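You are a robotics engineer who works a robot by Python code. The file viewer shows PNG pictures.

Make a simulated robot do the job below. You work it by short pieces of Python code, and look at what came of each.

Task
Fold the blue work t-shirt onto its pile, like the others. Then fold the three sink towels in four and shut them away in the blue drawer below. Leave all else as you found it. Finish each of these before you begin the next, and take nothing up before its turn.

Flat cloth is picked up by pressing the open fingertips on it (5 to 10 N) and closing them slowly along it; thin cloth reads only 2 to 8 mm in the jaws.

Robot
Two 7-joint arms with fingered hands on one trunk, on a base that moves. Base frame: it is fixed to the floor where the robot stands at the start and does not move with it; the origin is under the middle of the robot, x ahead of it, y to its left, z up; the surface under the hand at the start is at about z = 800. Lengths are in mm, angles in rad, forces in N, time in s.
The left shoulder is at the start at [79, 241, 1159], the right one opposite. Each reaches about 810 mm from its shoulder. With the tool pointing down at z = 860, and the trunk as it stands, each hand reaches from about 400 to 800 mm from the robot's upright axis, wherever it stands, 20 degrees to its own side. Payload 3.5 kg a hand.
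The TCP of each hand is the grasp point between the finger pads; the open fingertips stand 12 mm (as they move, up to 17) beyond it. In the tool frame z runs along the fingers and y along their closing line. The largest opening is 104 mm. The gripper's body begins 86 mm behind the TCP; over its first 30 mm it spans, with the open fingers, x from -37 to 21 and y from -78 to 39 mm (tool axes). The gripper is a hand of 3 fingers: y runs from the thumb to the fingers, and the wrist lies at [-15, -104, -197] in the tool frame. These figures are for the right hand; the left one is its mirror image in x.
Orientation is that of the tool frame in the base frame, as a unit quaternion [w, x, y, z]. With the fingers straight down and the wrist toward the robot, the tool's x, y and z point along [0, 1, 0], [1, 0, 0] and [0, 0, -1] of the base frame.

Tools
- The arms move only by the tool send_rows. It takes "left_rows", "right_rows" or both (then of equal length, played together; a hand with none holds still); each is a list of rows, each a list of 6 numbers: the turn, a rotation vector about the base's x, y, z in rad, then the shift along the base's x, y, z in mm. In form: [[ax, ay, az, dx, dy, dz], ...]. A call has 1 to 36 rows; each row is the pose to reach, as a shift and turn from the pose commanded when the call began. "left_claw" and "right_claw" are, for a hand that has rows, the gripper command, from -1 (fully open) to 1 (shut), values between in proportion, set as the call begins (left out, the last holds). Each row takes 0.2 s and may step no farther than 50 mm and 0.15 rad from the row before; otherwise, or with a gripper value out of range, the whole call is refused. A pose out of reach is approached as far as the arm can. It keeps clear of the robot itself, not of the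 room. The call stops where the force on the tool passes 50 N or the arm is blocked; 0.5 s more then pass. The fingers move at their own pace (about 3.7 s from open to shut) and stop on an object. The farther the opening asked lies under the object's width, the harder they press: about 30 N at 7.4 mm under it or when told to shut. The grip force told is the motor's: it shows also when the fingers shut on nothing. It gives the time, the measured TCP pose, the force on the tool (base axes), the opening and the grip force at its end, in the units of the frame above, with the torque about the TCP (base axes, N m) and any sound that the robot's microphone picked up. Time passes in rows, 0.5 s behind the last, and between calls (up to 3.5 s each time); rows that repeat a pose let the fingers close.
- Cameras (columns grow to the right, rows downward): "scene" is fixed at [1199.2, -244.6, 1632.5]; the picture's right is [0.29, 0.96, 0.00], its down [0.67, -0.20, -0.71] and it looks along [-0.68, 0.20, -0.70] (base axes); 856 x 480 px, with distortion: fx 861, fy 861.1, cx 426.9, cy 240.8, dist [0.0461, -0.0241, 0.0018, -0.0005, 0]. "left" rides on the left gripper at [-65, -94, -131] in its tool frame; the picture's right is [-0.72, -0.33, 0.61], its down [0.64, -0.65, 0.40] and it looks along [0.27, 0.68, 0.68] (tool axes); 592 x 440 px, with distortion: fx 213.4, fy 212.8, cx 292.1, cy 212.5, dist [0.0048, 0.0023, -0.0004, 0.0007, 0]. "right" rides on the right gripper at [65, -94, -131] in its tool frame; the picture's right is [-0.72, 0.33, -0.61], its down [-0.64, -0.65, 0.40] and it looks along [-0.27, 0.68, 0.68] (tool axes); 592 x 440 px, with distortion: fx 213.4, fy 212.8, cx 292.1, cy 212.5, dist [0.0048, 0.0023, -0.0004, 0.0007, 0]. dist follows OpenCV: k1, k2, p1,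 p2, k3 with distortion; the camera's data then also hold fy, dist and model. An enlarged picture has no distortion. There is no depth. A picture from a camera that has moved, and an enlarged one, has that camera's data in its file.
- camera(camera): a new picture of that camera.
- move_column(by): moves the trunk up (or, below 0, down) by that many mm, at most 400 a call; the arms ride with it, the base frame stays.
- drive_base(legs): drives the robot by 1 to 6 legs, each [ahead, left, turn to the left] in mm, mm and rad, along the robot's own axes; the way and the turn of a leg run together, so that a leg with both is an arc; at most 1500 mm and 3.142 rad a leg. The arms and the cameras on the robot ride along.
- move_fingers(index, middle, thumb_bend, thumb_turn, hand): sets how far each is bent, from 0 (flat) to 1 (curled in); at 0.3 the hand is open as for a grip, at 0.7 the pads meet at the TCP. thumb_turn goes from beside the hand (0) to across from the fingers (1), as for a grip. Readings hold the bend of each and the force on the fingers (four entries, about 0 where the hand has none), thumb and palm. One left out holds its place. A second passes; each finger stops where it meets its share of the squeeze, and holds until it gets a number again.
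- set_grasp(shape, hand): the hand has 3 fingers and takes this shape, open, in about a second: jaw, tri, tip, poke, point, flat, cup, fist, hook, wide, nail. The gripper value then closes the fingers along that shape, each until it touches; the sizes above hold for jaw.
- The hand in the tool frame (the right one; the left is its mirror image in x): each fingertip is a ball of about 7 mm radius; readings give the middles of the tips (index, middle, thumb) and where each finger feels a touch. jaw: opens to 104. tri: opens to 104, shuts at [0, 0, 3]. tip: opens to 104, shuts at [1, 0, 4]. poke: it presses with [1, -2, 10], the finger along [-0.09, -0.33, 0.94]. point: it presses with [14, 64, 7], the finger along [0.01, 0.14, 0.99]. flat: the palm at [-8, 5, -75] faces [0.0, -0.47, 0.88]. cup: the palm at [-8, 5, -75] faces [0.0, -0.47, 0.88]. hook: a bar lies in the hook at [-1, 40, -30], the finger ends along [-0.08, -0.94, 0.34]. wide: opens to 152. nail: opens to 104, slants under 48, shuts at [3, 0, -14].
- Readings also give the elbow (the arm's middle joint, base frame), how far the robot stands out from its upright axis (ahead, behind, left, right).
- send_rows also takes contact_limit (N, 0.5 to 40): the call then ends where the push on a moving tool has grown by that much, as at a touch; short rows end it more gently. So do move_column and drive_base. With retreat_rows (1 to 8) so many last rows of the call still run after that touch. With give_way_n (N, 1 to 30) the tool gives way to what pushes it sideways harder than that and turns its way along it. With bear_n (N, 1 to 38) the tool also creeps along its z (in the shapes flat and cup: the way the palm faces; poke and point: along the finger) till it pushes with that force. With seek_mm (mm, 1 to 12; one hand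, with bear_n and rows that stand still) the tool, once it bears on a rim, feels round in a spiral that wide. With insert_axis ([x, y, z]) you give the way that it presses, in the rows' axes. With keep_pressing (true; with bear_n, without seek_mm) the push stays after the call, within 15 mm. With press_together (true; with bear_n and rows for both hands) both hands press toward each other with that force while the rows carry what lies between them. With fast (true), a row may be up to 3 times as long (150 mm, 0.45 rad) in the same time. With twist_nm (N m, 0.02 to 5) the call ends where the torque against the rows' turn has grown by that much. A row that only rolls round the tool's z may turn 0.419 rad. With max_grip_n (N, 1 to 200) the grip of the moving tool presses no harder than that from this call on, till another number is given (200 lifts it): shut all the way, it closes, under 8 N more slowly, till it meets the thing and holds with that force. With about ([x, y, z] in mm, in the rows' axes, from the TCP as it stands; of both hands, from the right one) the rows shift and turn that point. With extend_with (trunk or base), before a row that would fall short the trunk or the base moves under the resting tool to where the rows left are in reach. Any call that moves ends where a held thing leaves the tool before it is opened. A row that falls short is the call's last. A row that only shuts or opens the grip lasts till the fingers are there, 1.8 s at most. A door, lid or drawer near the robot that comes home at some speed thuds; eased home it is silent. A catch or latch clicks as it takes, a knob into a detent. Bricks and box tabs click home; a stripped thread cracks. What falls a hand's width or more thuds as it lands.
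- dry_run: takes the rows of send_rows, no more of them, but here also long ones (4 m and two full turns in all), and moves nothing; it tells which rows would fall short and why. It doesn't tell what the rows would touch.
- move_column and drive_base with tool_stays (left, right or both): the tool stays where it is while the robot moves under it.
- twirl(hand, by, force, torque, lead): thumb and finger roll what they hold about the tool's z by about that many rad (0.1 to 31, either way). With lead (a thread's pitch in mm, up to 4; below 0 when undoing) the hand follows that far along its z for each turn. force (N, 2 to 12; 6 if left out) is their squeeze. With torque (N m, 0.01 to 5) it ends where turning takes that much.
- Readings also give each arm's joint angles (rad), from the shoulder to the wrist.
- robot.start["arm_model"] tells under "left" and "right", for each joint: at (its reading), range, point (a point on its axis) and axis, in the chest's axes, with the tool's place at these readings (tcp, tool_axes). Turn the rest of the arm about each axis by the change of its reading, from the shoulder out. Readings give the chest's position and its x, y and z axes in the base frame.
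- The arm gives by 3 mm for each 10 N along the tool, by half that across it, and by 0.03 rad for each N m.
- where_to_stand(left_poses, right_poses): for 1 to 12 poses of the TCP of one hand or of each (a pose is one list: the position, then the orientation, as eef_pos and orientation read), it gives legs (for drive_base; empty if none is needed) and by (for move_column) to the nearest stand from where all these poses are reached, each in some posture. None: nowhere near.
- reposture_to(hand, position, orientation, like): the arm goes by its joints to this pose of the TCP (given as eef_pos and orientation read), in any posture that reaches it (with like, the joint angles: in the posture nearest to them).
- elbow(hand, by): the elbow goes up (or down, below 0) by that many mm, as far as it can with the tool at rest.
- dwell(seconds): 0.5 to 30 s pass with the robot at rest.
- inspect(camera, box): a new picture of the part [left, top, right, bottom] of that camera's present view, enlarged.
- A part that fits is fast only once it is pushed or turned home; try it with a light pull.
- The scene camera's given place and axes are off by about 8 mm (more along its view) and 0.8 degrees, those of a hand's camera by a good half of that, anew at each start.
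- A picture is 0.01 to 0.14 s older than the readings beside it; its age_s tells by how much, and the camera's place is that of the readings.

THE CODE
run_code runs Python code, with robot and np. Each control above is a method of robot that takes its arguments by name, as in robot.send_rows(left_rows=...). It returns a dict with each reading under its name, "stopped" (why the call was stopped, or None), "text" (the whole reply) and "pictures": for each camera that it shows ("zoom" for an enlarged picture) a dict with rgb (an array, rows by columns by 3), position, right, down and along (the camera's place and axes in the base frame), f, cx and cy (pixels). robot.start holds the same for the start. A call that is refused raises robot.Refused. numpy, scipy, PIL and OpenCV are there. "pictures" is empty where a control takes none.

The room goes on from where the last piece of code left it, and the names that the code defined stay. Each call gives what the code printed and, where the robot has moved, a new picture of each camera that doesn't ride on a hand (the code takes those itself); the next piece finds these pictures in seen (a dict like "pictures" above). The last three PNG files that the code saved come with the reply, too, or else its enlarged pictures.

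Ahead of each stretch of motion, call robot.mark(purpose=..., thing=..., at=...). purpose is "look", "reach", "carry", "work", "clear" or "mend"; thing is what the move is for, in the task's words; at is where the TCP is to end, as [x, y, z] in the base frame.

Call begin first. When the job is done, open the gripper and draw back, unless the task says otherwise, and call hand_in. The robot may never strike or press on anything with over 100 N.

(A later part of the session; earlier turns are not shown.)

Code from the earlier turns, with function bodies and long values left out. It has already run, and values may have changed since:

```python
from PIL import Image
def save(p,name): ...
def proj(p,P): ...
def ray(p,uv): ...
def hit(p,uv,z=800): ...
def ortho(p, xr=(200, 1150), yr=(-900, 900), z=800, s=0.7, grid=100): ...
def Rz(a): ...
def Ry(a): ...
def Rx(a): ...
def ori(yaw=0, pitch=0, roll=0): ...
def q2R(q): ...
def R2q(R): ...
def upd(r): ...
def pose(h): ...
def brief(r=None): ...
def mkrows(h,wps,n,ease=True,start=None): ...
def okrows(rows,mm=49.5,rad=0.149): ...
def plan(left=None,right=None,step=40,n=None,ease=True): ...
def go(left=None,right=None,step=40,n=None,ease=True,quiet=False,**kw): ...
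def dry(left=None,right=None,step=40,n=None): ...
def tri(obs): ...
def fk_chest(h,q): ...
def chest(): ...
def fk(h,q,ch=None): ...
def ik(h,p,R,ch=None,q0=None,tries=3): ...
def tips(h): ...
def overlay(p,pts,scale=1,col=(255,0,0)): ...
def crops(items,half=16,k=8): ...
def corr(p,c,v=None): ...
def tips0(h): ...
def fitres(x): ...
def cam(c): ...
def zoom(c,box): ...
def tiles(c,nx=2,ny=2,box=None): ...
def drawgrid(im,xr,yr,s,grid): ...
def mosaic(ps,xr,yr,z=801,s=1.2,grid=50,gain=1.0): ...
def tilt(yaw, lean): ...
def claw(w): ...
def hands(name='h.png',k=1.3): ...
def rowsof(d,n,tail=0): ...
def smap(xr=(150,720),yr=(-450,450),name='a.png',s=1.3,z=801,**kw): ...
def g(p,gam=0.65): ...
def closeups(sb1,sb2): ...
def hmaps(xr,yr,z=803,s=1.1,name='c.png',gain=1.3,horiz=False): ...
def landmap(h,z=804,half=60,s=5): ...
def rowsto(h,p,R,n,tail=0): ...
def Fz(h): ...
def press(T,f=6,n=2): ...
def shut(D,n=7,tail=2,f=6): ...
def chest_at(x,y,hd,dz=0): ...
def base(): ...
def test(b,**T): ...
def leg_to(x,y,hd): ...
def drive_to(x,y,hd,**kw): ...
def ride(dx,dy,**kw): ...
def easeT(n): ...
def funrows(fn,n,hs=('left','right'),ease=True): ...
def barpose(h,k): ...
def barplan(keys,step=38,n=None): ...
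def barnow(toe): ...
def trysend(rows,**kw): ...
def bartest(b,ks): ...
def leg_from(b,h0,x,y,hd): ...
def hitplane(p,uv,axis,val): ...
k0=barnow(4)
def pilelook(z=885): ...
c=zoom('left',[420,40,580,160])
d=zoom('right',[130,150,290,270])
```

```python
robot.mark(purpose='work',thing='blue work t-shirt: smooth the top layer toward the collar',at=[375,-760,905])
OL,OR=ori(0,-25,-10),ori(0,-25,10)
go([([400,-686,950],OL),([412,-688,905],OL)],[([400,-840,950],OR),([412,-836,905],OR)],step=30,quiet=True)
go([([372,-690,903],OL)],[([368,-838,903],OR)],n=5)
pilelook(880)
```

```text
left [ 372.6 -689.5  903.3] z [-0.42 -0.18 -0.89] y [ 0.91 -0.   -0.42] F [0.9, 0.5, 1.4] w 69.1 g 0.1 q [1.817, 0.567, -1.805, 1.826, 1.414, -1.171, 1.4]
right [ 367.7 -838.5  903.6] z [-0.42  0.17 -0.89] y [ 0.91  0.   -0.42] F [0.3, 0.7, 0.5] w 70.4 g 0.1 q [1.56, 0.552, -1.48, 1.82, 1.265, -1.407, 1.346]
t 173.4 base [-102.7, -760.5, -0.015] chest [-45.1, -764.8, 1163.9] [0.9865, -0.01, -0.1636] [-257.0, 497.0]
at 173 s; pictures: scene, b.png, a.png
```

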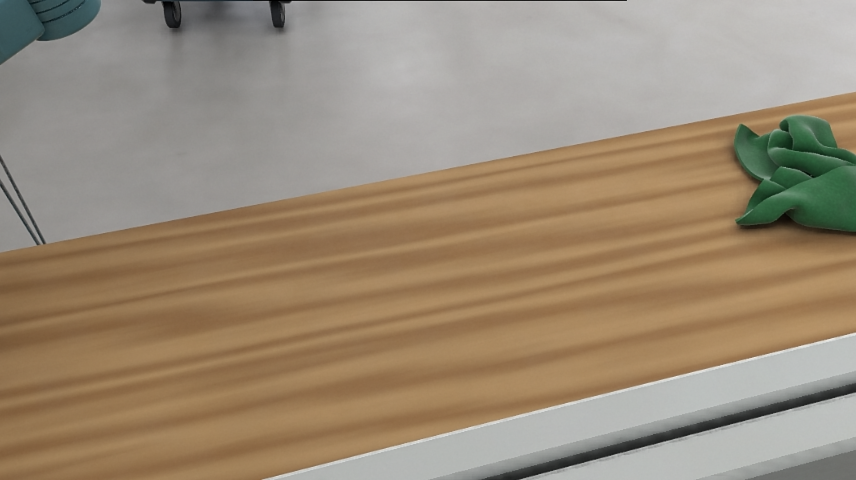

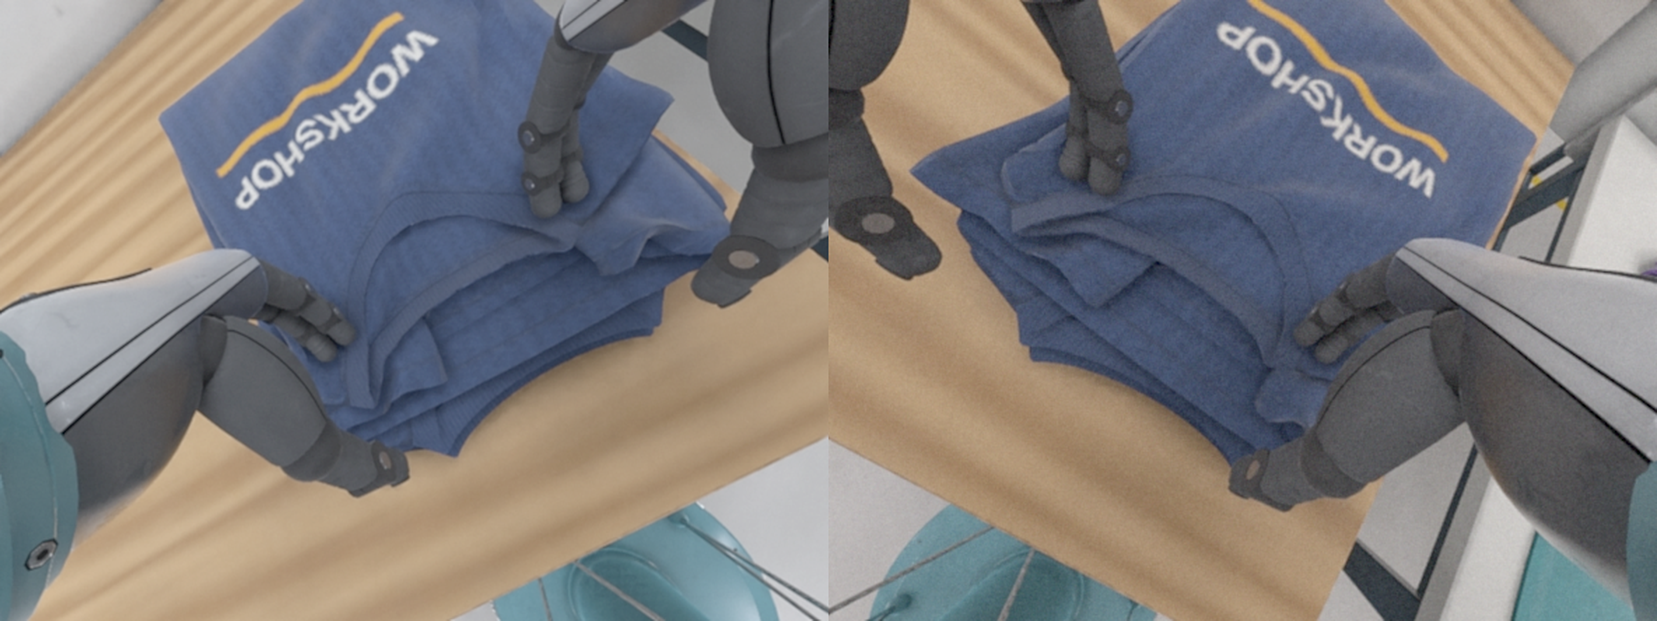

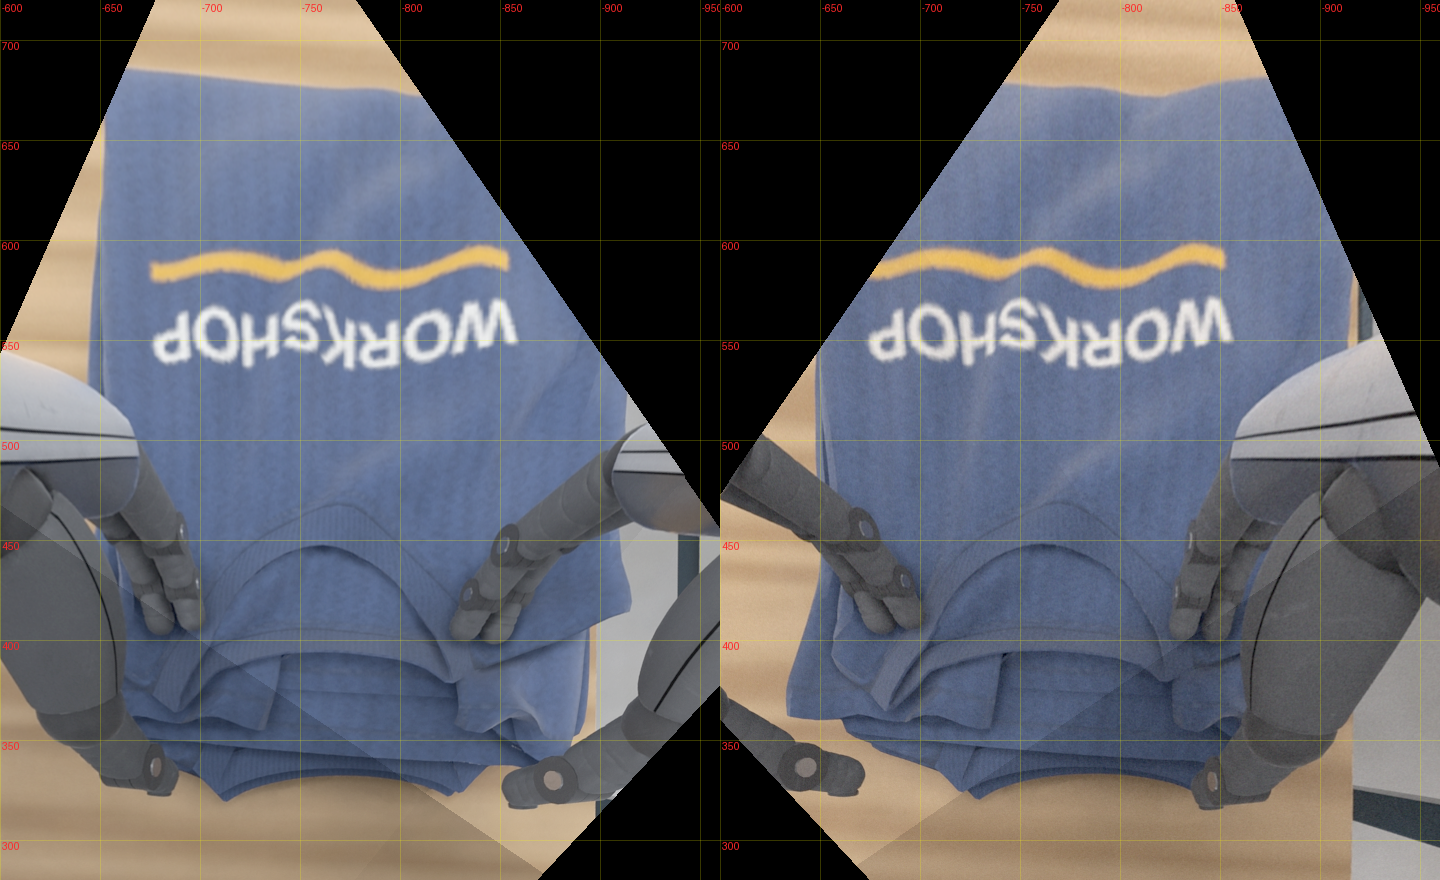

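```python
go([([374,-690,896],OL)],[([371,-838,895],OR)],n=2,quiet=True)
go([([346,-691,894],OL)],[([341,-838,893],OR)],n=5)
robot.mark(purpose='clear',thing='blue work t-shirt',at=[335,-680,990])
go([([346,-690,930],OL),([335,-665,990],ori(-4,-12))],[([341,-839,930],OR),([335,-870,990],ori(4,-12))],n=6)
pilelook(880)
```

```text
left [ 348.3 -691.9  895.2] z [-0.41 -0.17 -0.9 ] y [ 0.91 -0.   -0.41] F [3.3, 1.1, 6.1] w 71.0 g 0.1 q [1.805, 0.585, -1.813, 1.929, 1.353, -1.182, 1.497]
right [ 342.6 -838.5  894.1] z [-0.41  0.17 -0.89] y [ 0.91  0.   -0.42] F [2.9, 0.9, 3.7] w 70.7 g 0.1 q [1.531, 0.585, -1.489, 1.929, 1.22, -1.412, 1.422]
t 175.9 base [-102.7, -760.5, -0.015] chest [-45.0, -765.0, 1163.9] [0.9865, -0.01, -0.1637] [-257.0, 497.0]
left [ 332.2 -664.5  987.8] z [-0.22  0.01 -0.98] y [ 0.97 -0.06 -0.22] F [0.2, 0.2, 0.6] w 69.8 g 0.1 q [2.054, 0.634, -1.759, 2.164, 1.358, -1.388, 1.513]
right [ 333.9 -869.4  988.7] z [-0.21 -0.01 -0.98] y [ 0.97  0.07 -0.21] F [1.0, 0.7, 0.5] w 70.4 g 0.0 q [1.766, 0.63, -1.443, 2.15, 1.243, -1.616, 1.412]
t 177.8 base [-102.6, -760.5, -0.015] chest [-44.7, -764.9, 1162.8] [0.9863, -0.01, -0.1647] [-257.0, 497.0]
at 178 s; pictures: scene, b.png, a.png
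```

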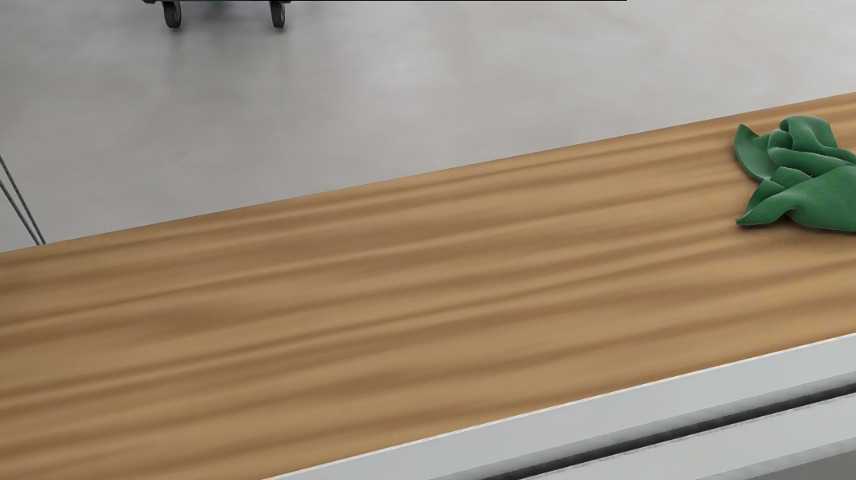

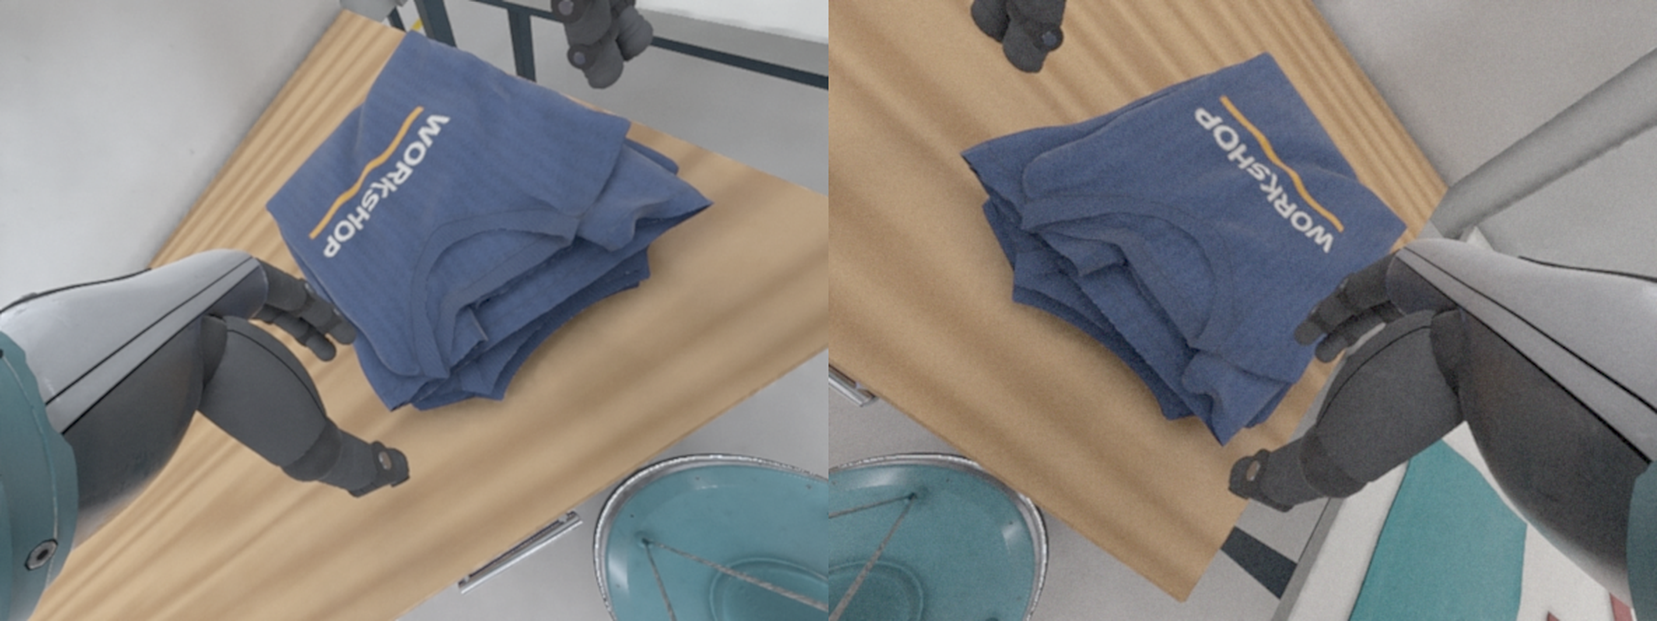

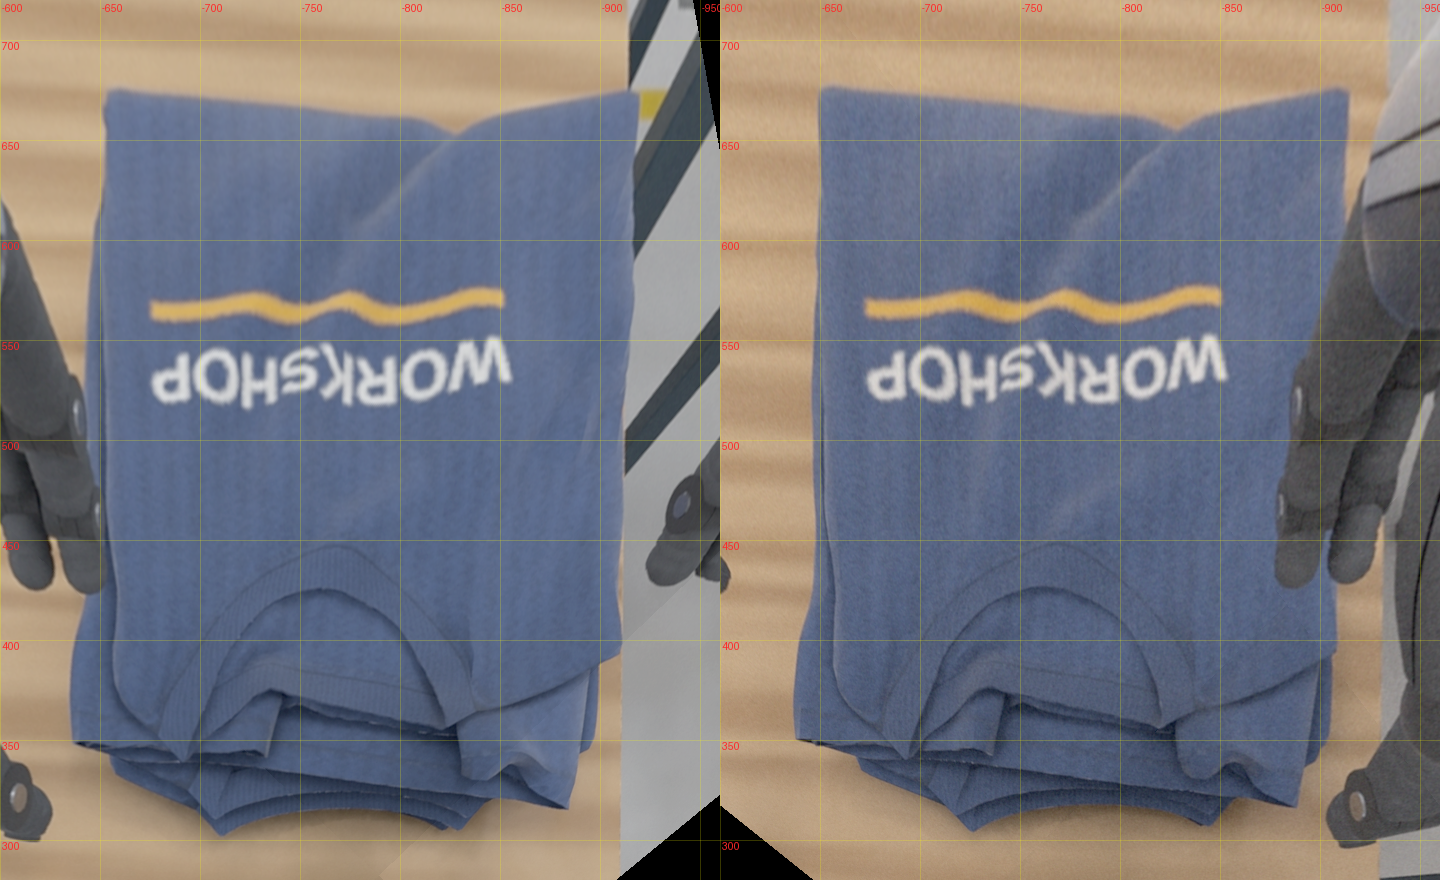

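```python
LP,RP=hands()
c=zoom('left',[380,290,592,440]);d=zoom('right',[0,200,200,350])
Image.fromarray(np.hstack([g(c),g(d)])).resize((1657,621),Image.LANCZOS).save('b.png')
HD0=(c,d,LP,RP)
```

```text
at 178 s; pictures: h.png, b.png
```

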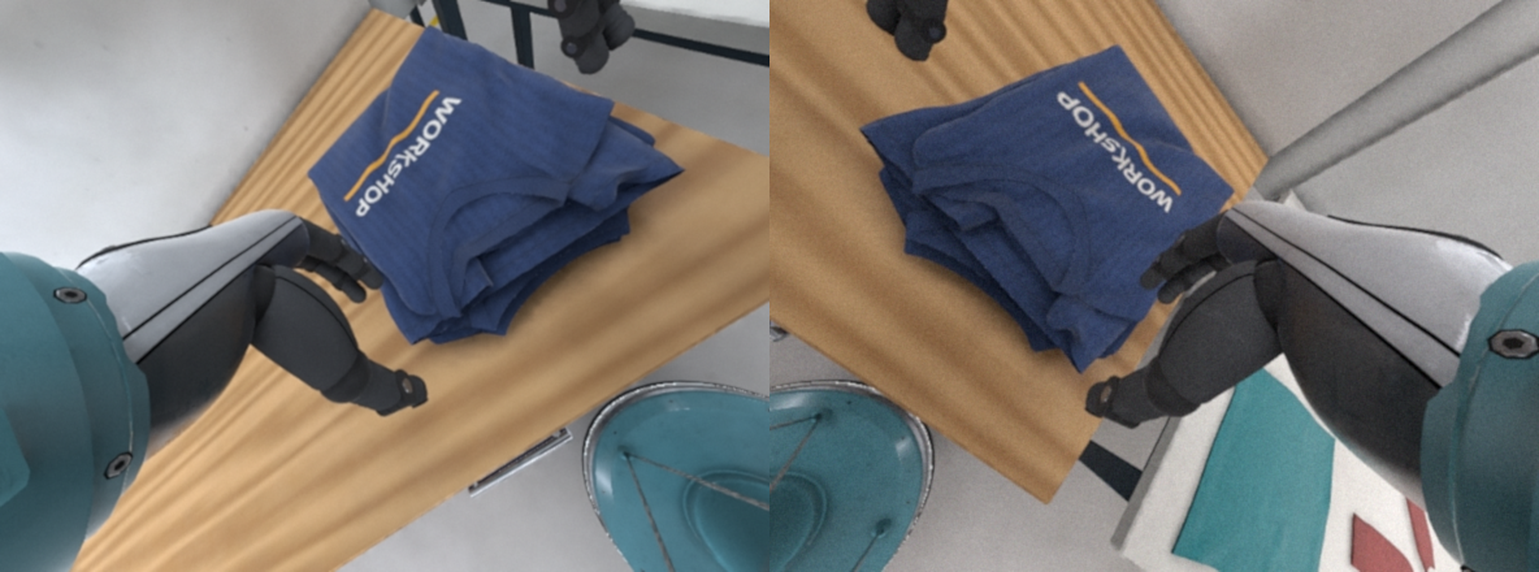

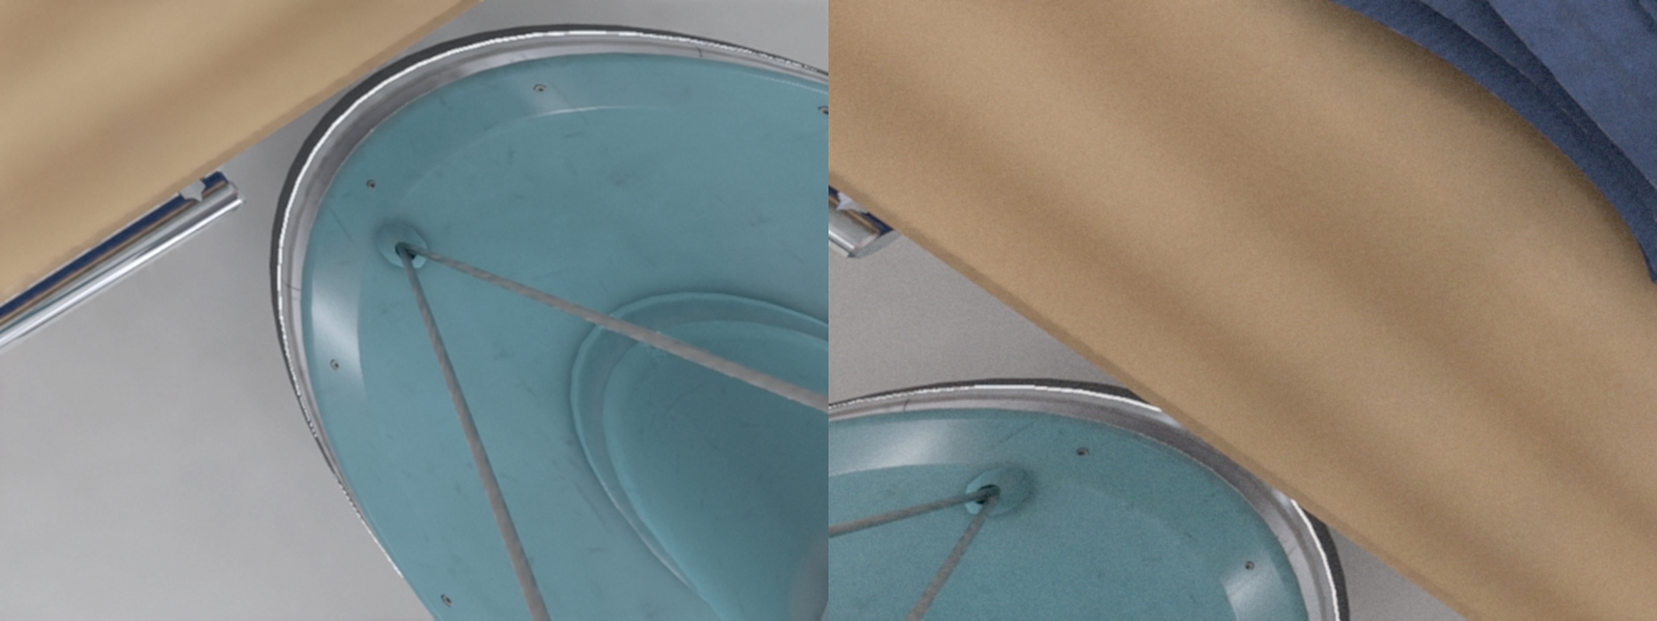

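```python
X=tri([(c,(243/1.4,203/1.4)),(d,(850/1.4-592,257/1.4))]);print(X)
print(hitplane(LP,(472/1.3,493/1.3),0,X[0][0]))
robot.mark(purpose='reach',thing='sink towels',at=[380,600,990])
drive_to(-60,620,0)
LP,RP=hands()
```

```text
(array([ 198.3186, -679.5325,  729.3363]), [array([-0.6, -0.7]), array([-1. ,  0.7])])
[ 198.3186 -519.2751  682.6088]
leg [  35.628 1380.703    0.01 ]
left [368.2 686.5 987.5] z [-0.22  0.   -0.98] y [ 0.97 -0.04 -0.22] F [0.2, 0.8, 1.0] w 69.8 g 0.0 q [2.053, 0.635, -1.759, 2.161, 1.36, -1.388, 1.51]
right [372.9 481.4 988.8] z [-0.21 -0.02 -0.98] y [ 0.97  0.08 -0.21] F [0.5, 1.1, 0.5] w 70.4 g 0.0 q [1.766, 0.63, -1.443, 2.149, 1.243, -1.616, 1.412]
t 184.7 base [-67.9, 579.7, 0.007] chest [-7.4, 579.7, 1162.8] [0.9863, 0.0063, -0.1646] [-257.0, 497.0]
(array([-67.9, 579.7]), np.float64(0.36668798242515677))
at 185 s; pictures: scene, h.png
```

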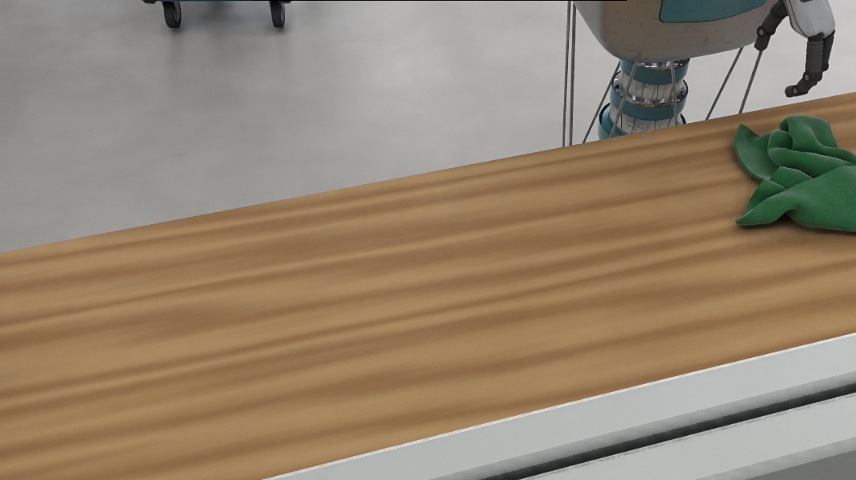

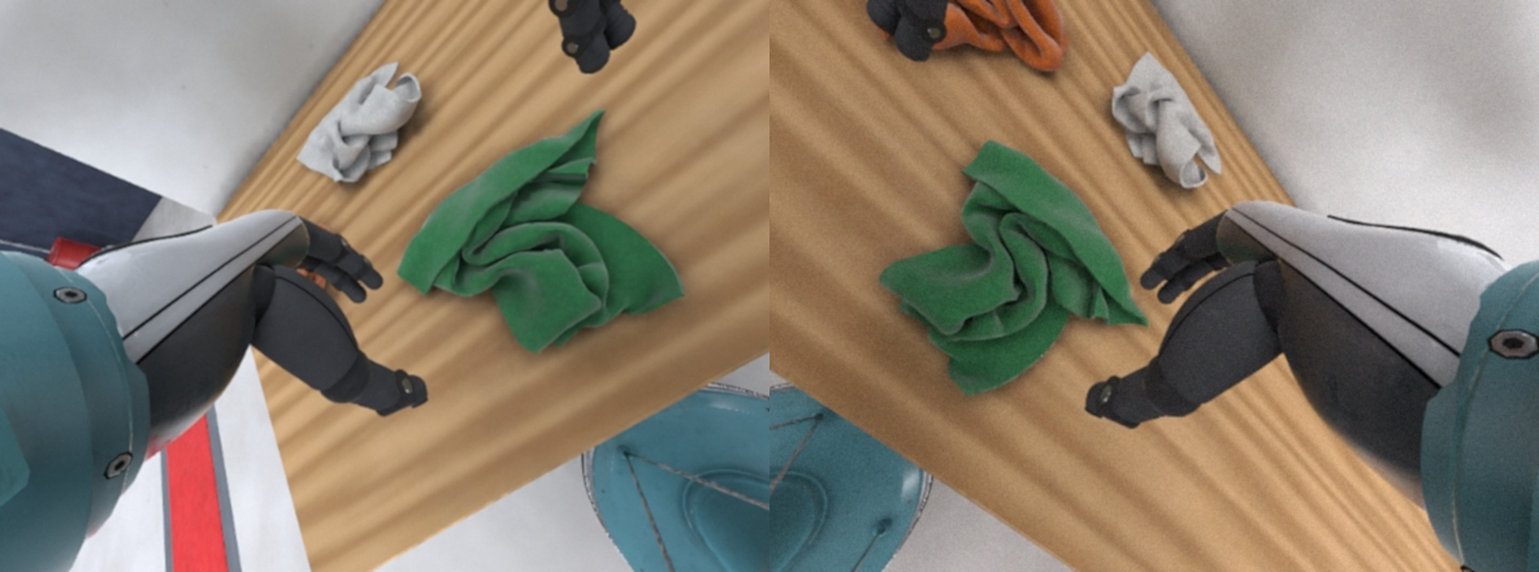

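```python
TL,TR=tiles('left',2,2,[290,70,550,290]),tiles('right',2,2,[70,95,310,315])
ims=[mosaic(T,(230,580),(390,760),z=815,s=2.3,gain=1.3) for T in (TL,TR)]
Image.fromarray(np.hstack([np.array(i) for i in ims])).save('a.png')
GL,GR=zoom('left',[295,75,545,280]),zoom('right',[70,100,310,310])
Image.fromarray(np.hstack([g(GL,.8),g(GR,.8)])).resize((1776,666),Image.LANCZOS).save('b.png')
GS=zoom('scene',[716,100,856,240]);Image.fromarray(g(GS,.8)).save('c.png')
```

```text
at 185 s; pictures: a.png, b.png, c.png
```

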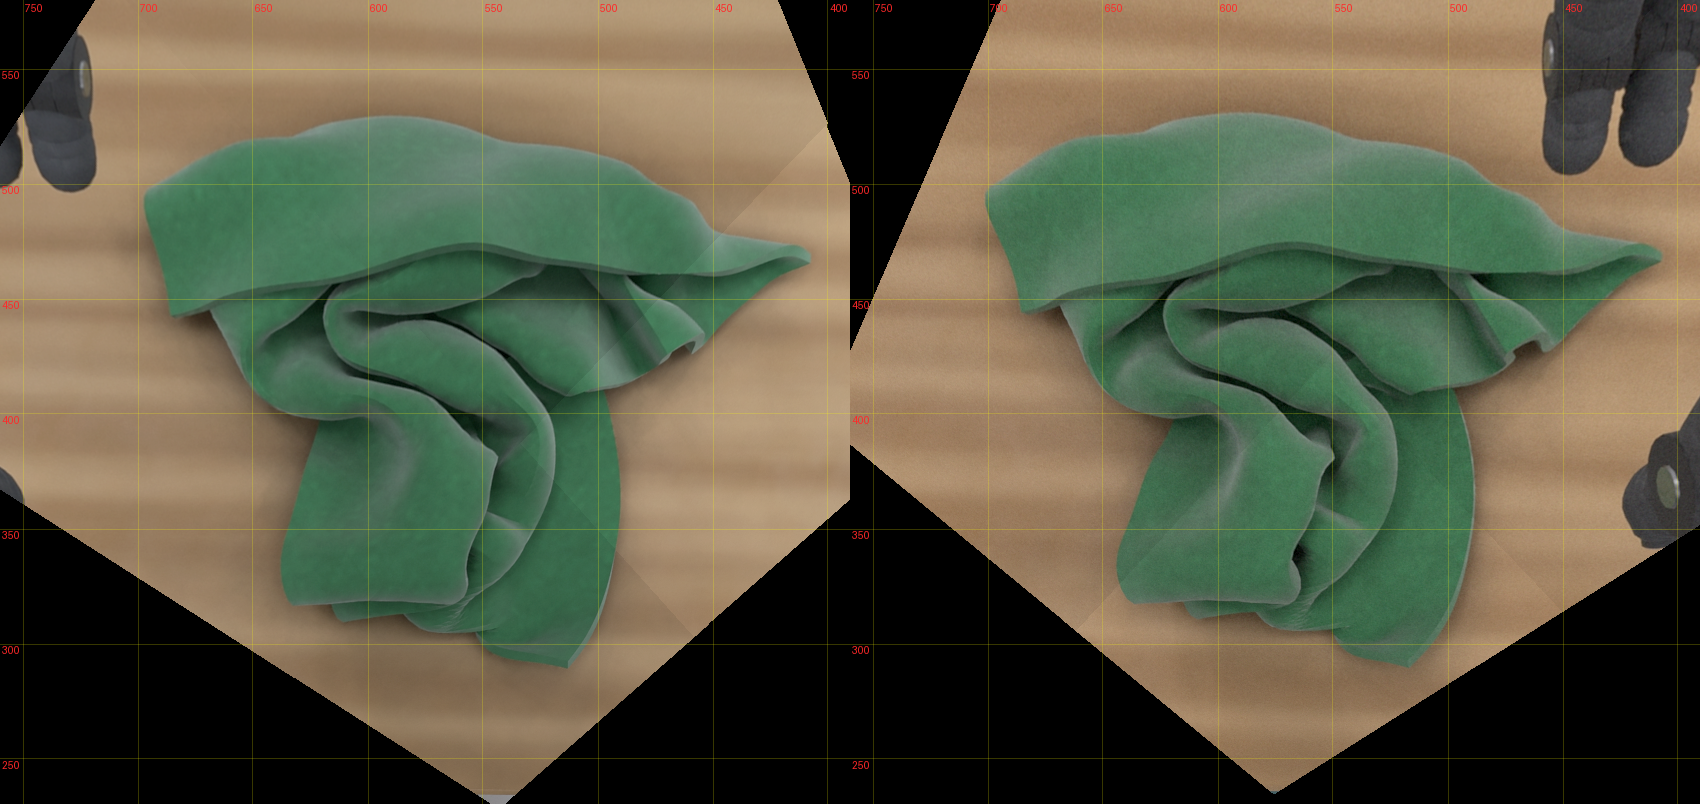

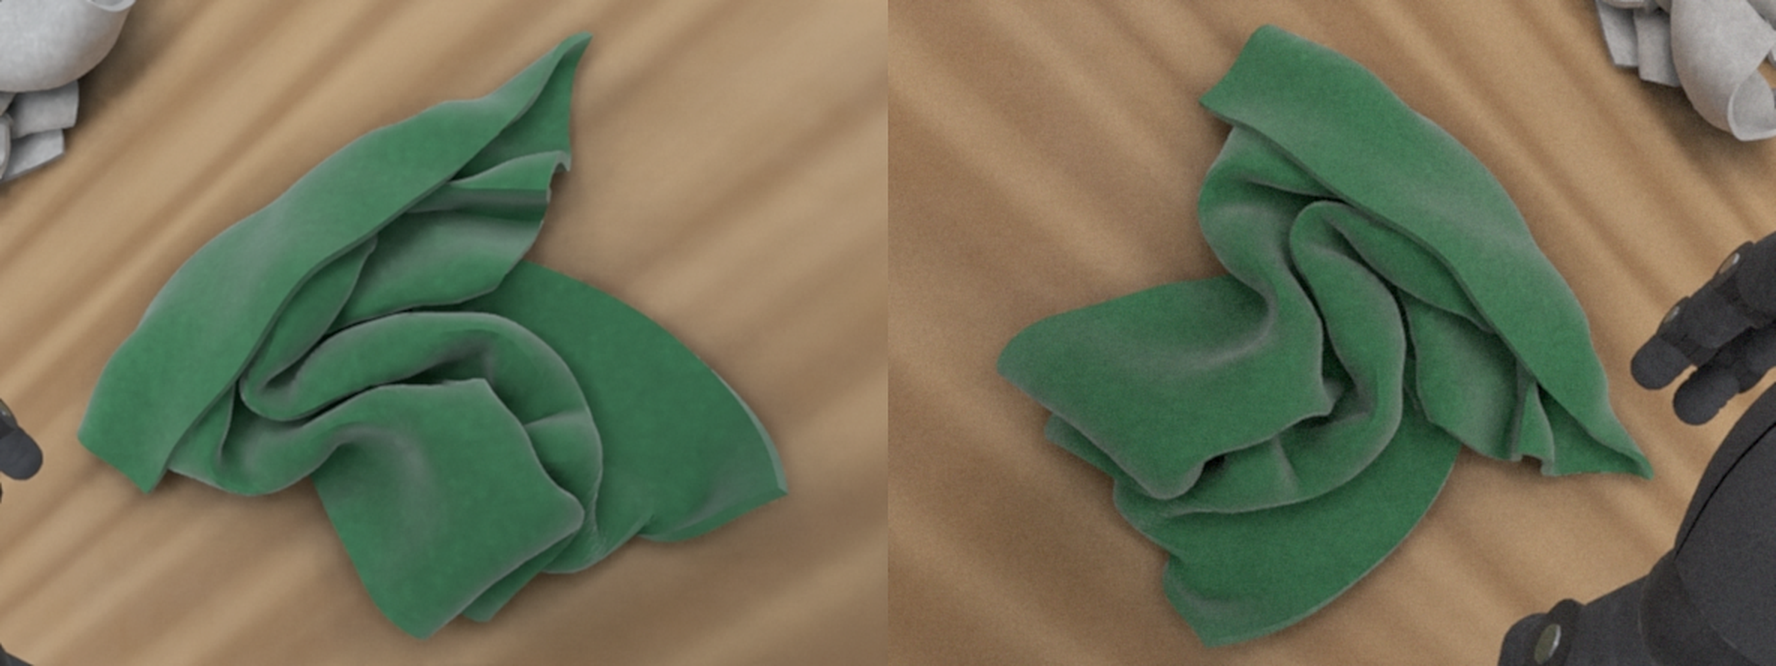

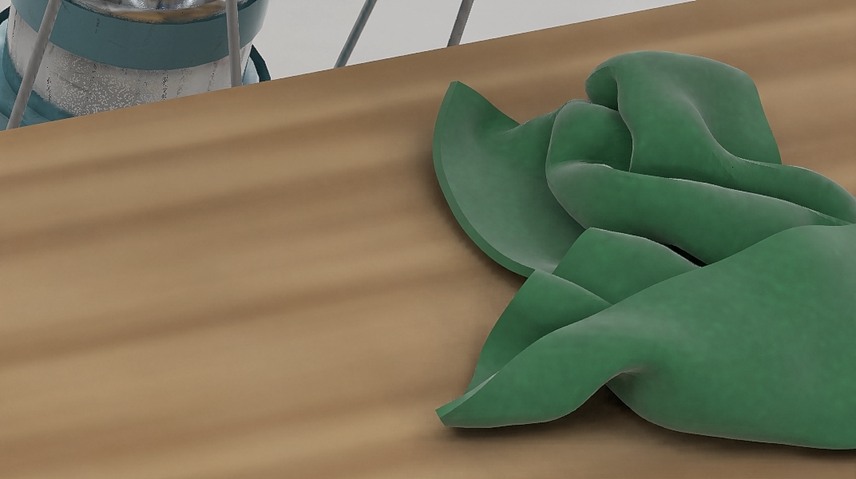

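```python
print('B',tri([(GL,(589/1.5,36/1.5)),(GR,((1652-888)/1.5,478/1.5)),(GS,(438,413))]))
print('B LR',tri([(GL,(589/1.5,36/1.5)),(GR,((1652-888)/1.5,478/1.5))]))
print('C',tri([(GL,(787/1.5,493/1.5)),(GR,((1208-888)/1.5,646/1.5)),(GS,(457,81))]))
print('C LR',tri([(GL,(787/1.5,493/1.5)),(GR,((1208-888)/1.5,646/1.5))]))
print('A LR',tri([(GL,(146/1.5,493/1.5)),(GR,((1199-888)/1.5,101/1.5))]))
print('A2 LR',tri([(GL,(79/1.5,440/1.5)),(GR,((1266-888)/1.5,25/1.5))]))
```

```text
B (array([468.6066, 407.4648, 813.0968]), [array([-1.7, -1. ]), array([-1.2, -0.7]), array([-4. , -1.1])])
B LR (array([470.3223, 404.5044, 808.6022]), [array([-0.9, -0.7]), array([-0.6,  0.7])])
C (array([291.5965, 518.4436, 827.7395]), [array([-5.3, -0.8]), array([-0.6, -1.5]), array([-5.4, -2.5])])
C LR (array([290.6835, 517.6264, 828.1733]), [array([-1.3, -0.7]), array([-0.8,  1. ])])
A LR (array([445.2696, 686.3376, 810.968 ]), [array([-0.6, -0.6]), array([-0.7,  0.7])])
A2 LR (array([488.0549, 694.7555, 825.7   ]), [array([-1., -1.]), array([-1.2,  1.2])])
at 185 s; pictures: none, as the robot has not moved
```

```python
robot.mark(purpose='reach',thing='green towel: two corners of one edge',at=[449,675,820])
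L=[([430,677,900],ori(0,12)),([448,675,842],ori(0,18))]
R=[([445,430,900],ori(0,0)),([463,421,838],ori(0,1))]
trysend(plan(L,R,step=25),left_claw=claw(32),right_claw=claw(32))
Image.fromarray(np.hstack([landmap('left',812),landmap('right',810)])).save('a.png')
def tipshots(name='b.png'):
    c=zoom('left',[220,170,440,360]);d=zoom('right',[152,170,372,360])
    Image.fromarray(np.hstack([g(c,.8),g(d,.8)])).resize((1657,621),Image.LANCZOS).save(name);return c,d
tipshots()
```

```text
left [448.9 675.9 842.7] z [ 0.3  -0.   -0.95] y [0.95 0.   0.3 ] F [0.2, 0.5, 0.7] w 31.7 g 0.0 q [1.677, 0.476, -2.096, 2.066, 0.267, -1.395, 2.004]
right [464.  422.1 838.5] z [ 0.01 -0.   -1.  ] y [ 1.   -0.    0.01] F [0.0, 0.8, 0.4] w 32.6 g 0.0 q [1.459, 0.745, -1.662, 1.957, 0.613, -1.239, 1.426]
t 187.6 base [-67.9, 579.8, 0.007] chest [-7.5, 579.7, 1163.2] [0.9864, 0.0063, -0.1643] [-257.0, 497.0]
at 188 s; pictures: scene, a.png, b.png
```

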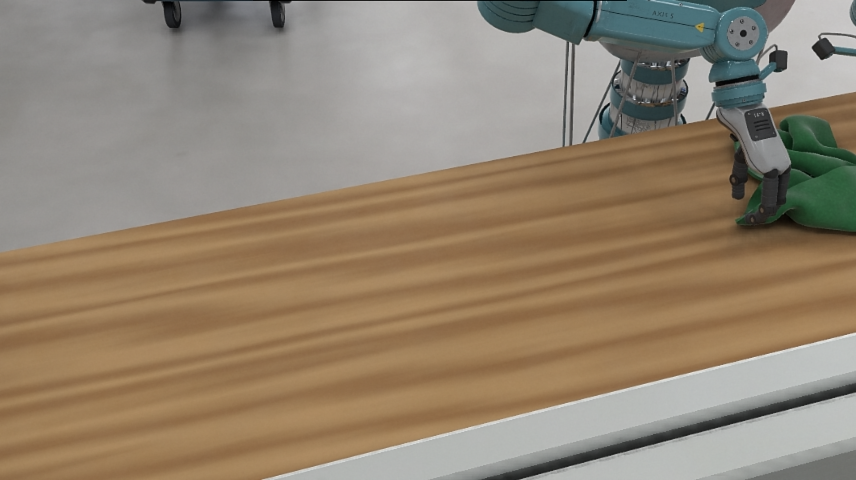

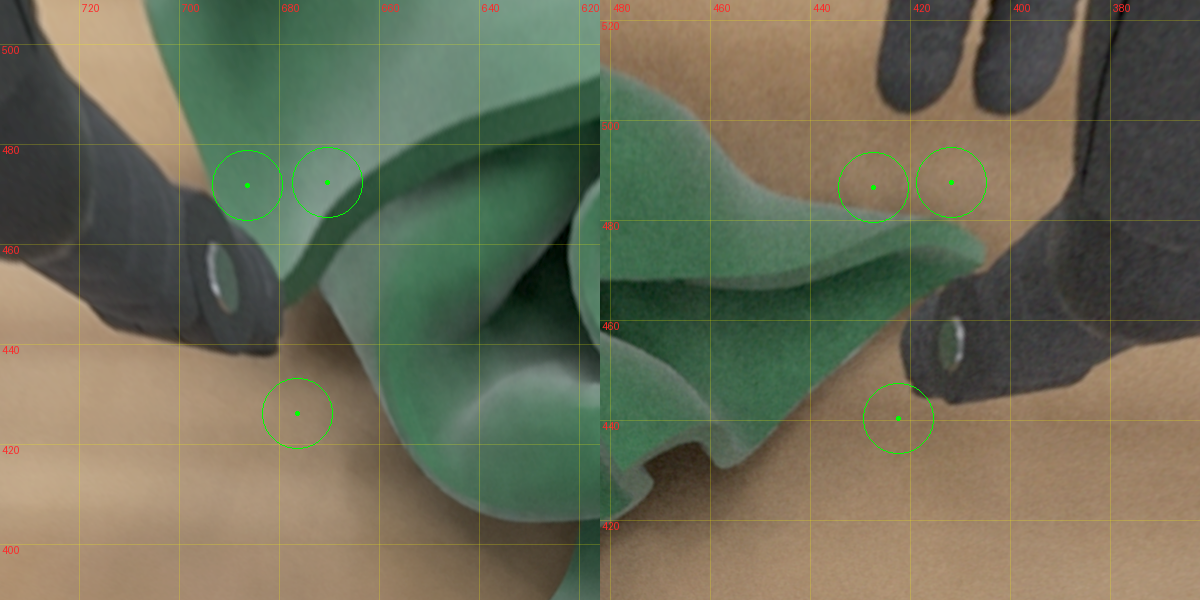

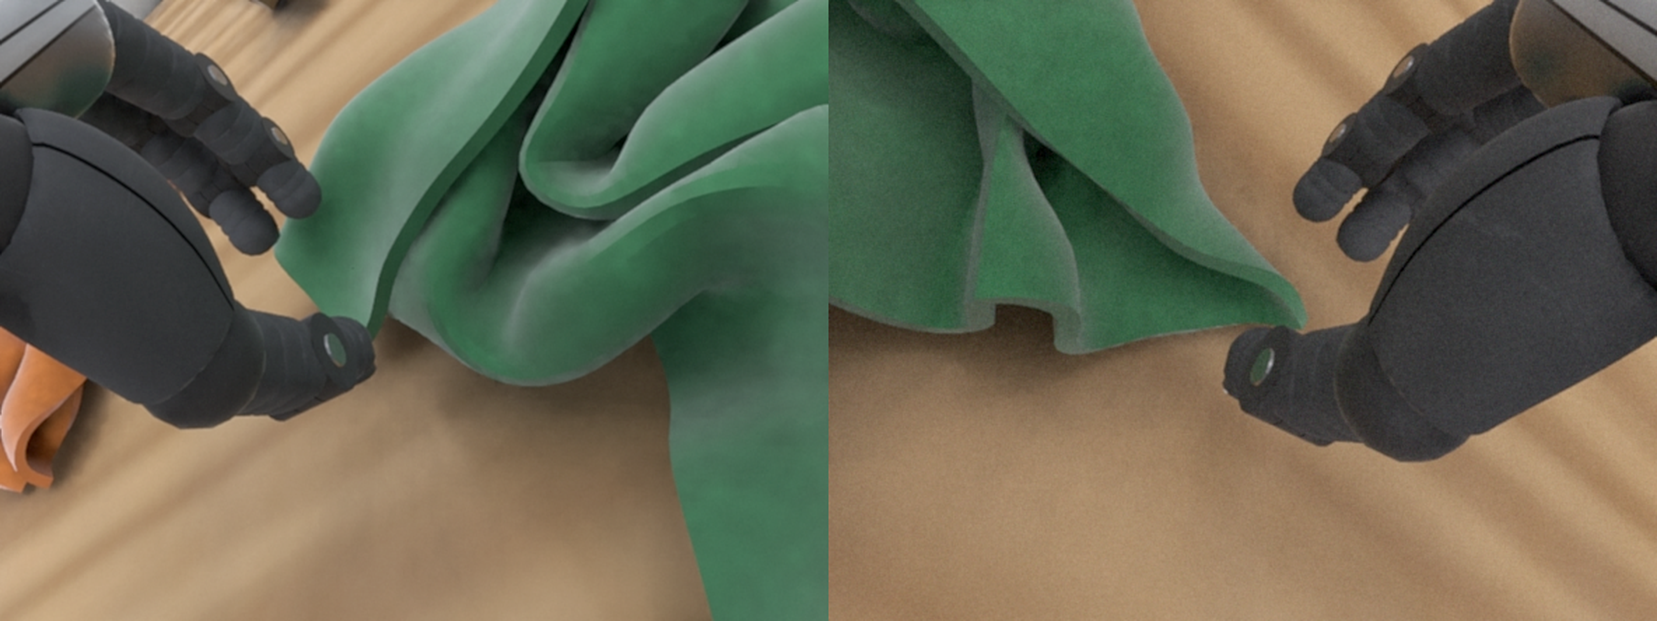

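```python
go([([450,676,820],ori(0,18))],[([465,424,813.5],ori(0,1))],n=3,quiet=True)
shut({'left':[13,0,3],'right':[6,0,0]},n=6,tail=2,f=None)
robot.mark(purpose='work',thing='green towel: lift and spread it',at=[500,690,1200])
go([([458,680,880],ori(0,14))],[([466,418,876],ori(0,6))],n=4)
tipshots()
```

```text
left [462.6 676.  823.4] z [ 0.31  0.   -0.95] y [ 0.95 -0.    0.31] F [0.3, 0.2, 0.5] w 0.0 g 26.3 q [1.625, 0.464, -2.1, 1.981, 0.216, -1.346, 1.997]
right [470.9 424.  813.9] z [ 0.02  0.   -1.  ] y [ 1.   -0.    0.02] F [0.4, 0.8, 1.1] w 0.0 g 29.9 q [1.403, 0.721, -1.669, 1.895, 0.546, -1.19, 1.44]
t 190.8 base [-67.9, 579.8, 0.007] chest [-7.5, 579.6, 1163.2] [0.9864, 0.0063, -0.1642] [-257.0, 497.0]
left [458.4 680.2 879.4] z [ 0.25 -0.   -0.97] y [ 0.97 -0.    0.25] F [-0.1, 0.0, -0.5] w 0.0 g 29.7 q [1.785, 0.52, -2.042, 2.084, 0.447, -1.332, 1.906]
right [465.8 417.9 875.6] z [ 0.1  -0.01 -0.99] y [0.99 0.01 0.1 ] F [-0.3, 0.6, 0.0] w 0.0 g 29.3 q [1.506, 0.792, -1.644, 2.059, 0.565, -1.29, 1.45]
t 192.2 base [-67.9, 579.8, 0.007] chest [-7.4, 579.6, 1162.9] [0.9864, 0.0063, -0.1645] [-257.0, 497.0]
at 192 s; pictures: scene, b.png
```

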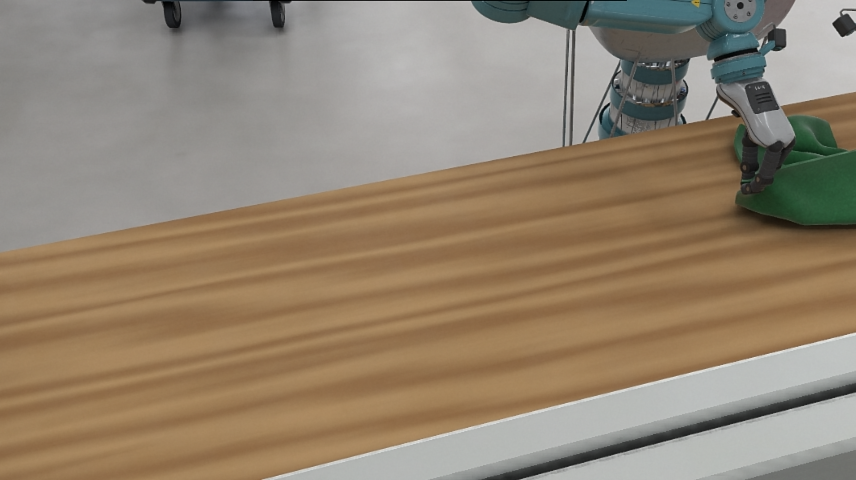

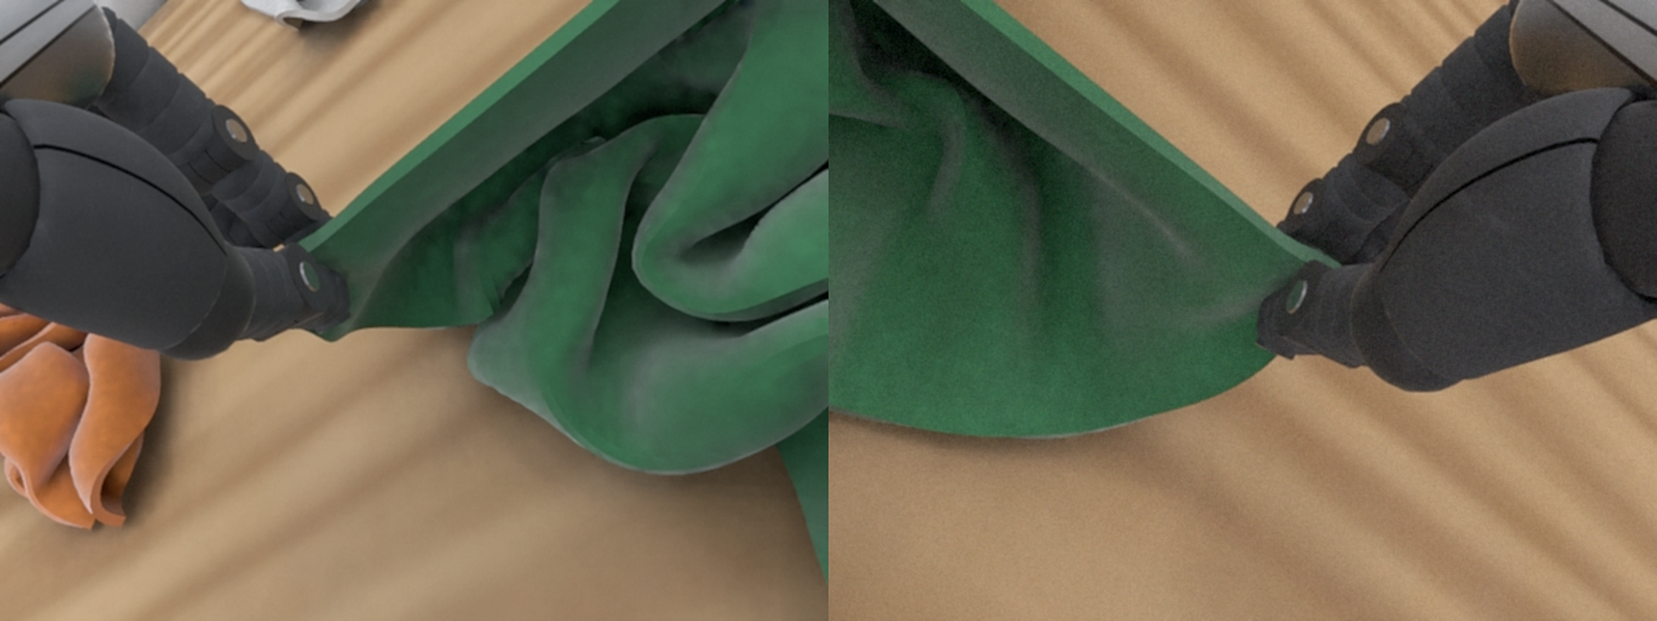

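```python
k0=barnow(0);print(np.round(k0,1))
trysend(barplan([k0,[480,555,1020,0,16,133,0],[510,570,1260,0,28,134,0]],n=15))
LP,RP=hands()
```

```text
[462.1 549.  877.5   1.6  10.1 131.2   0. ]
left [ 509.7  703.8 1260.9] z [ 0.47 -0.   -0.89] y [0.89 0.   0.47] F [-0.5, -2.0, -0.9] w 0.0 g 30.7 q [2.429, 0.606, -1.653, 1.824, 1.133, -1.344, 1.283]
right [ 509.8  436.4 1260.7] z [ 0.47  0.   -0.88] y [0.88 0.   0.47] F [-0.4, 2.6, -1.2] w 0.0 g 30.1 q [2.121, 0.649, -1.258, 1.859, 0.967, -1.567, 1.119]
t 195.8 base [-67.9, 579.9, 0.007] chest [-7.1, 579.6, 1162.5] [0.9863, 0.0063, -0.1651] [-257.0, 497.0]
at 196 s; pictures: scene, h.png
```

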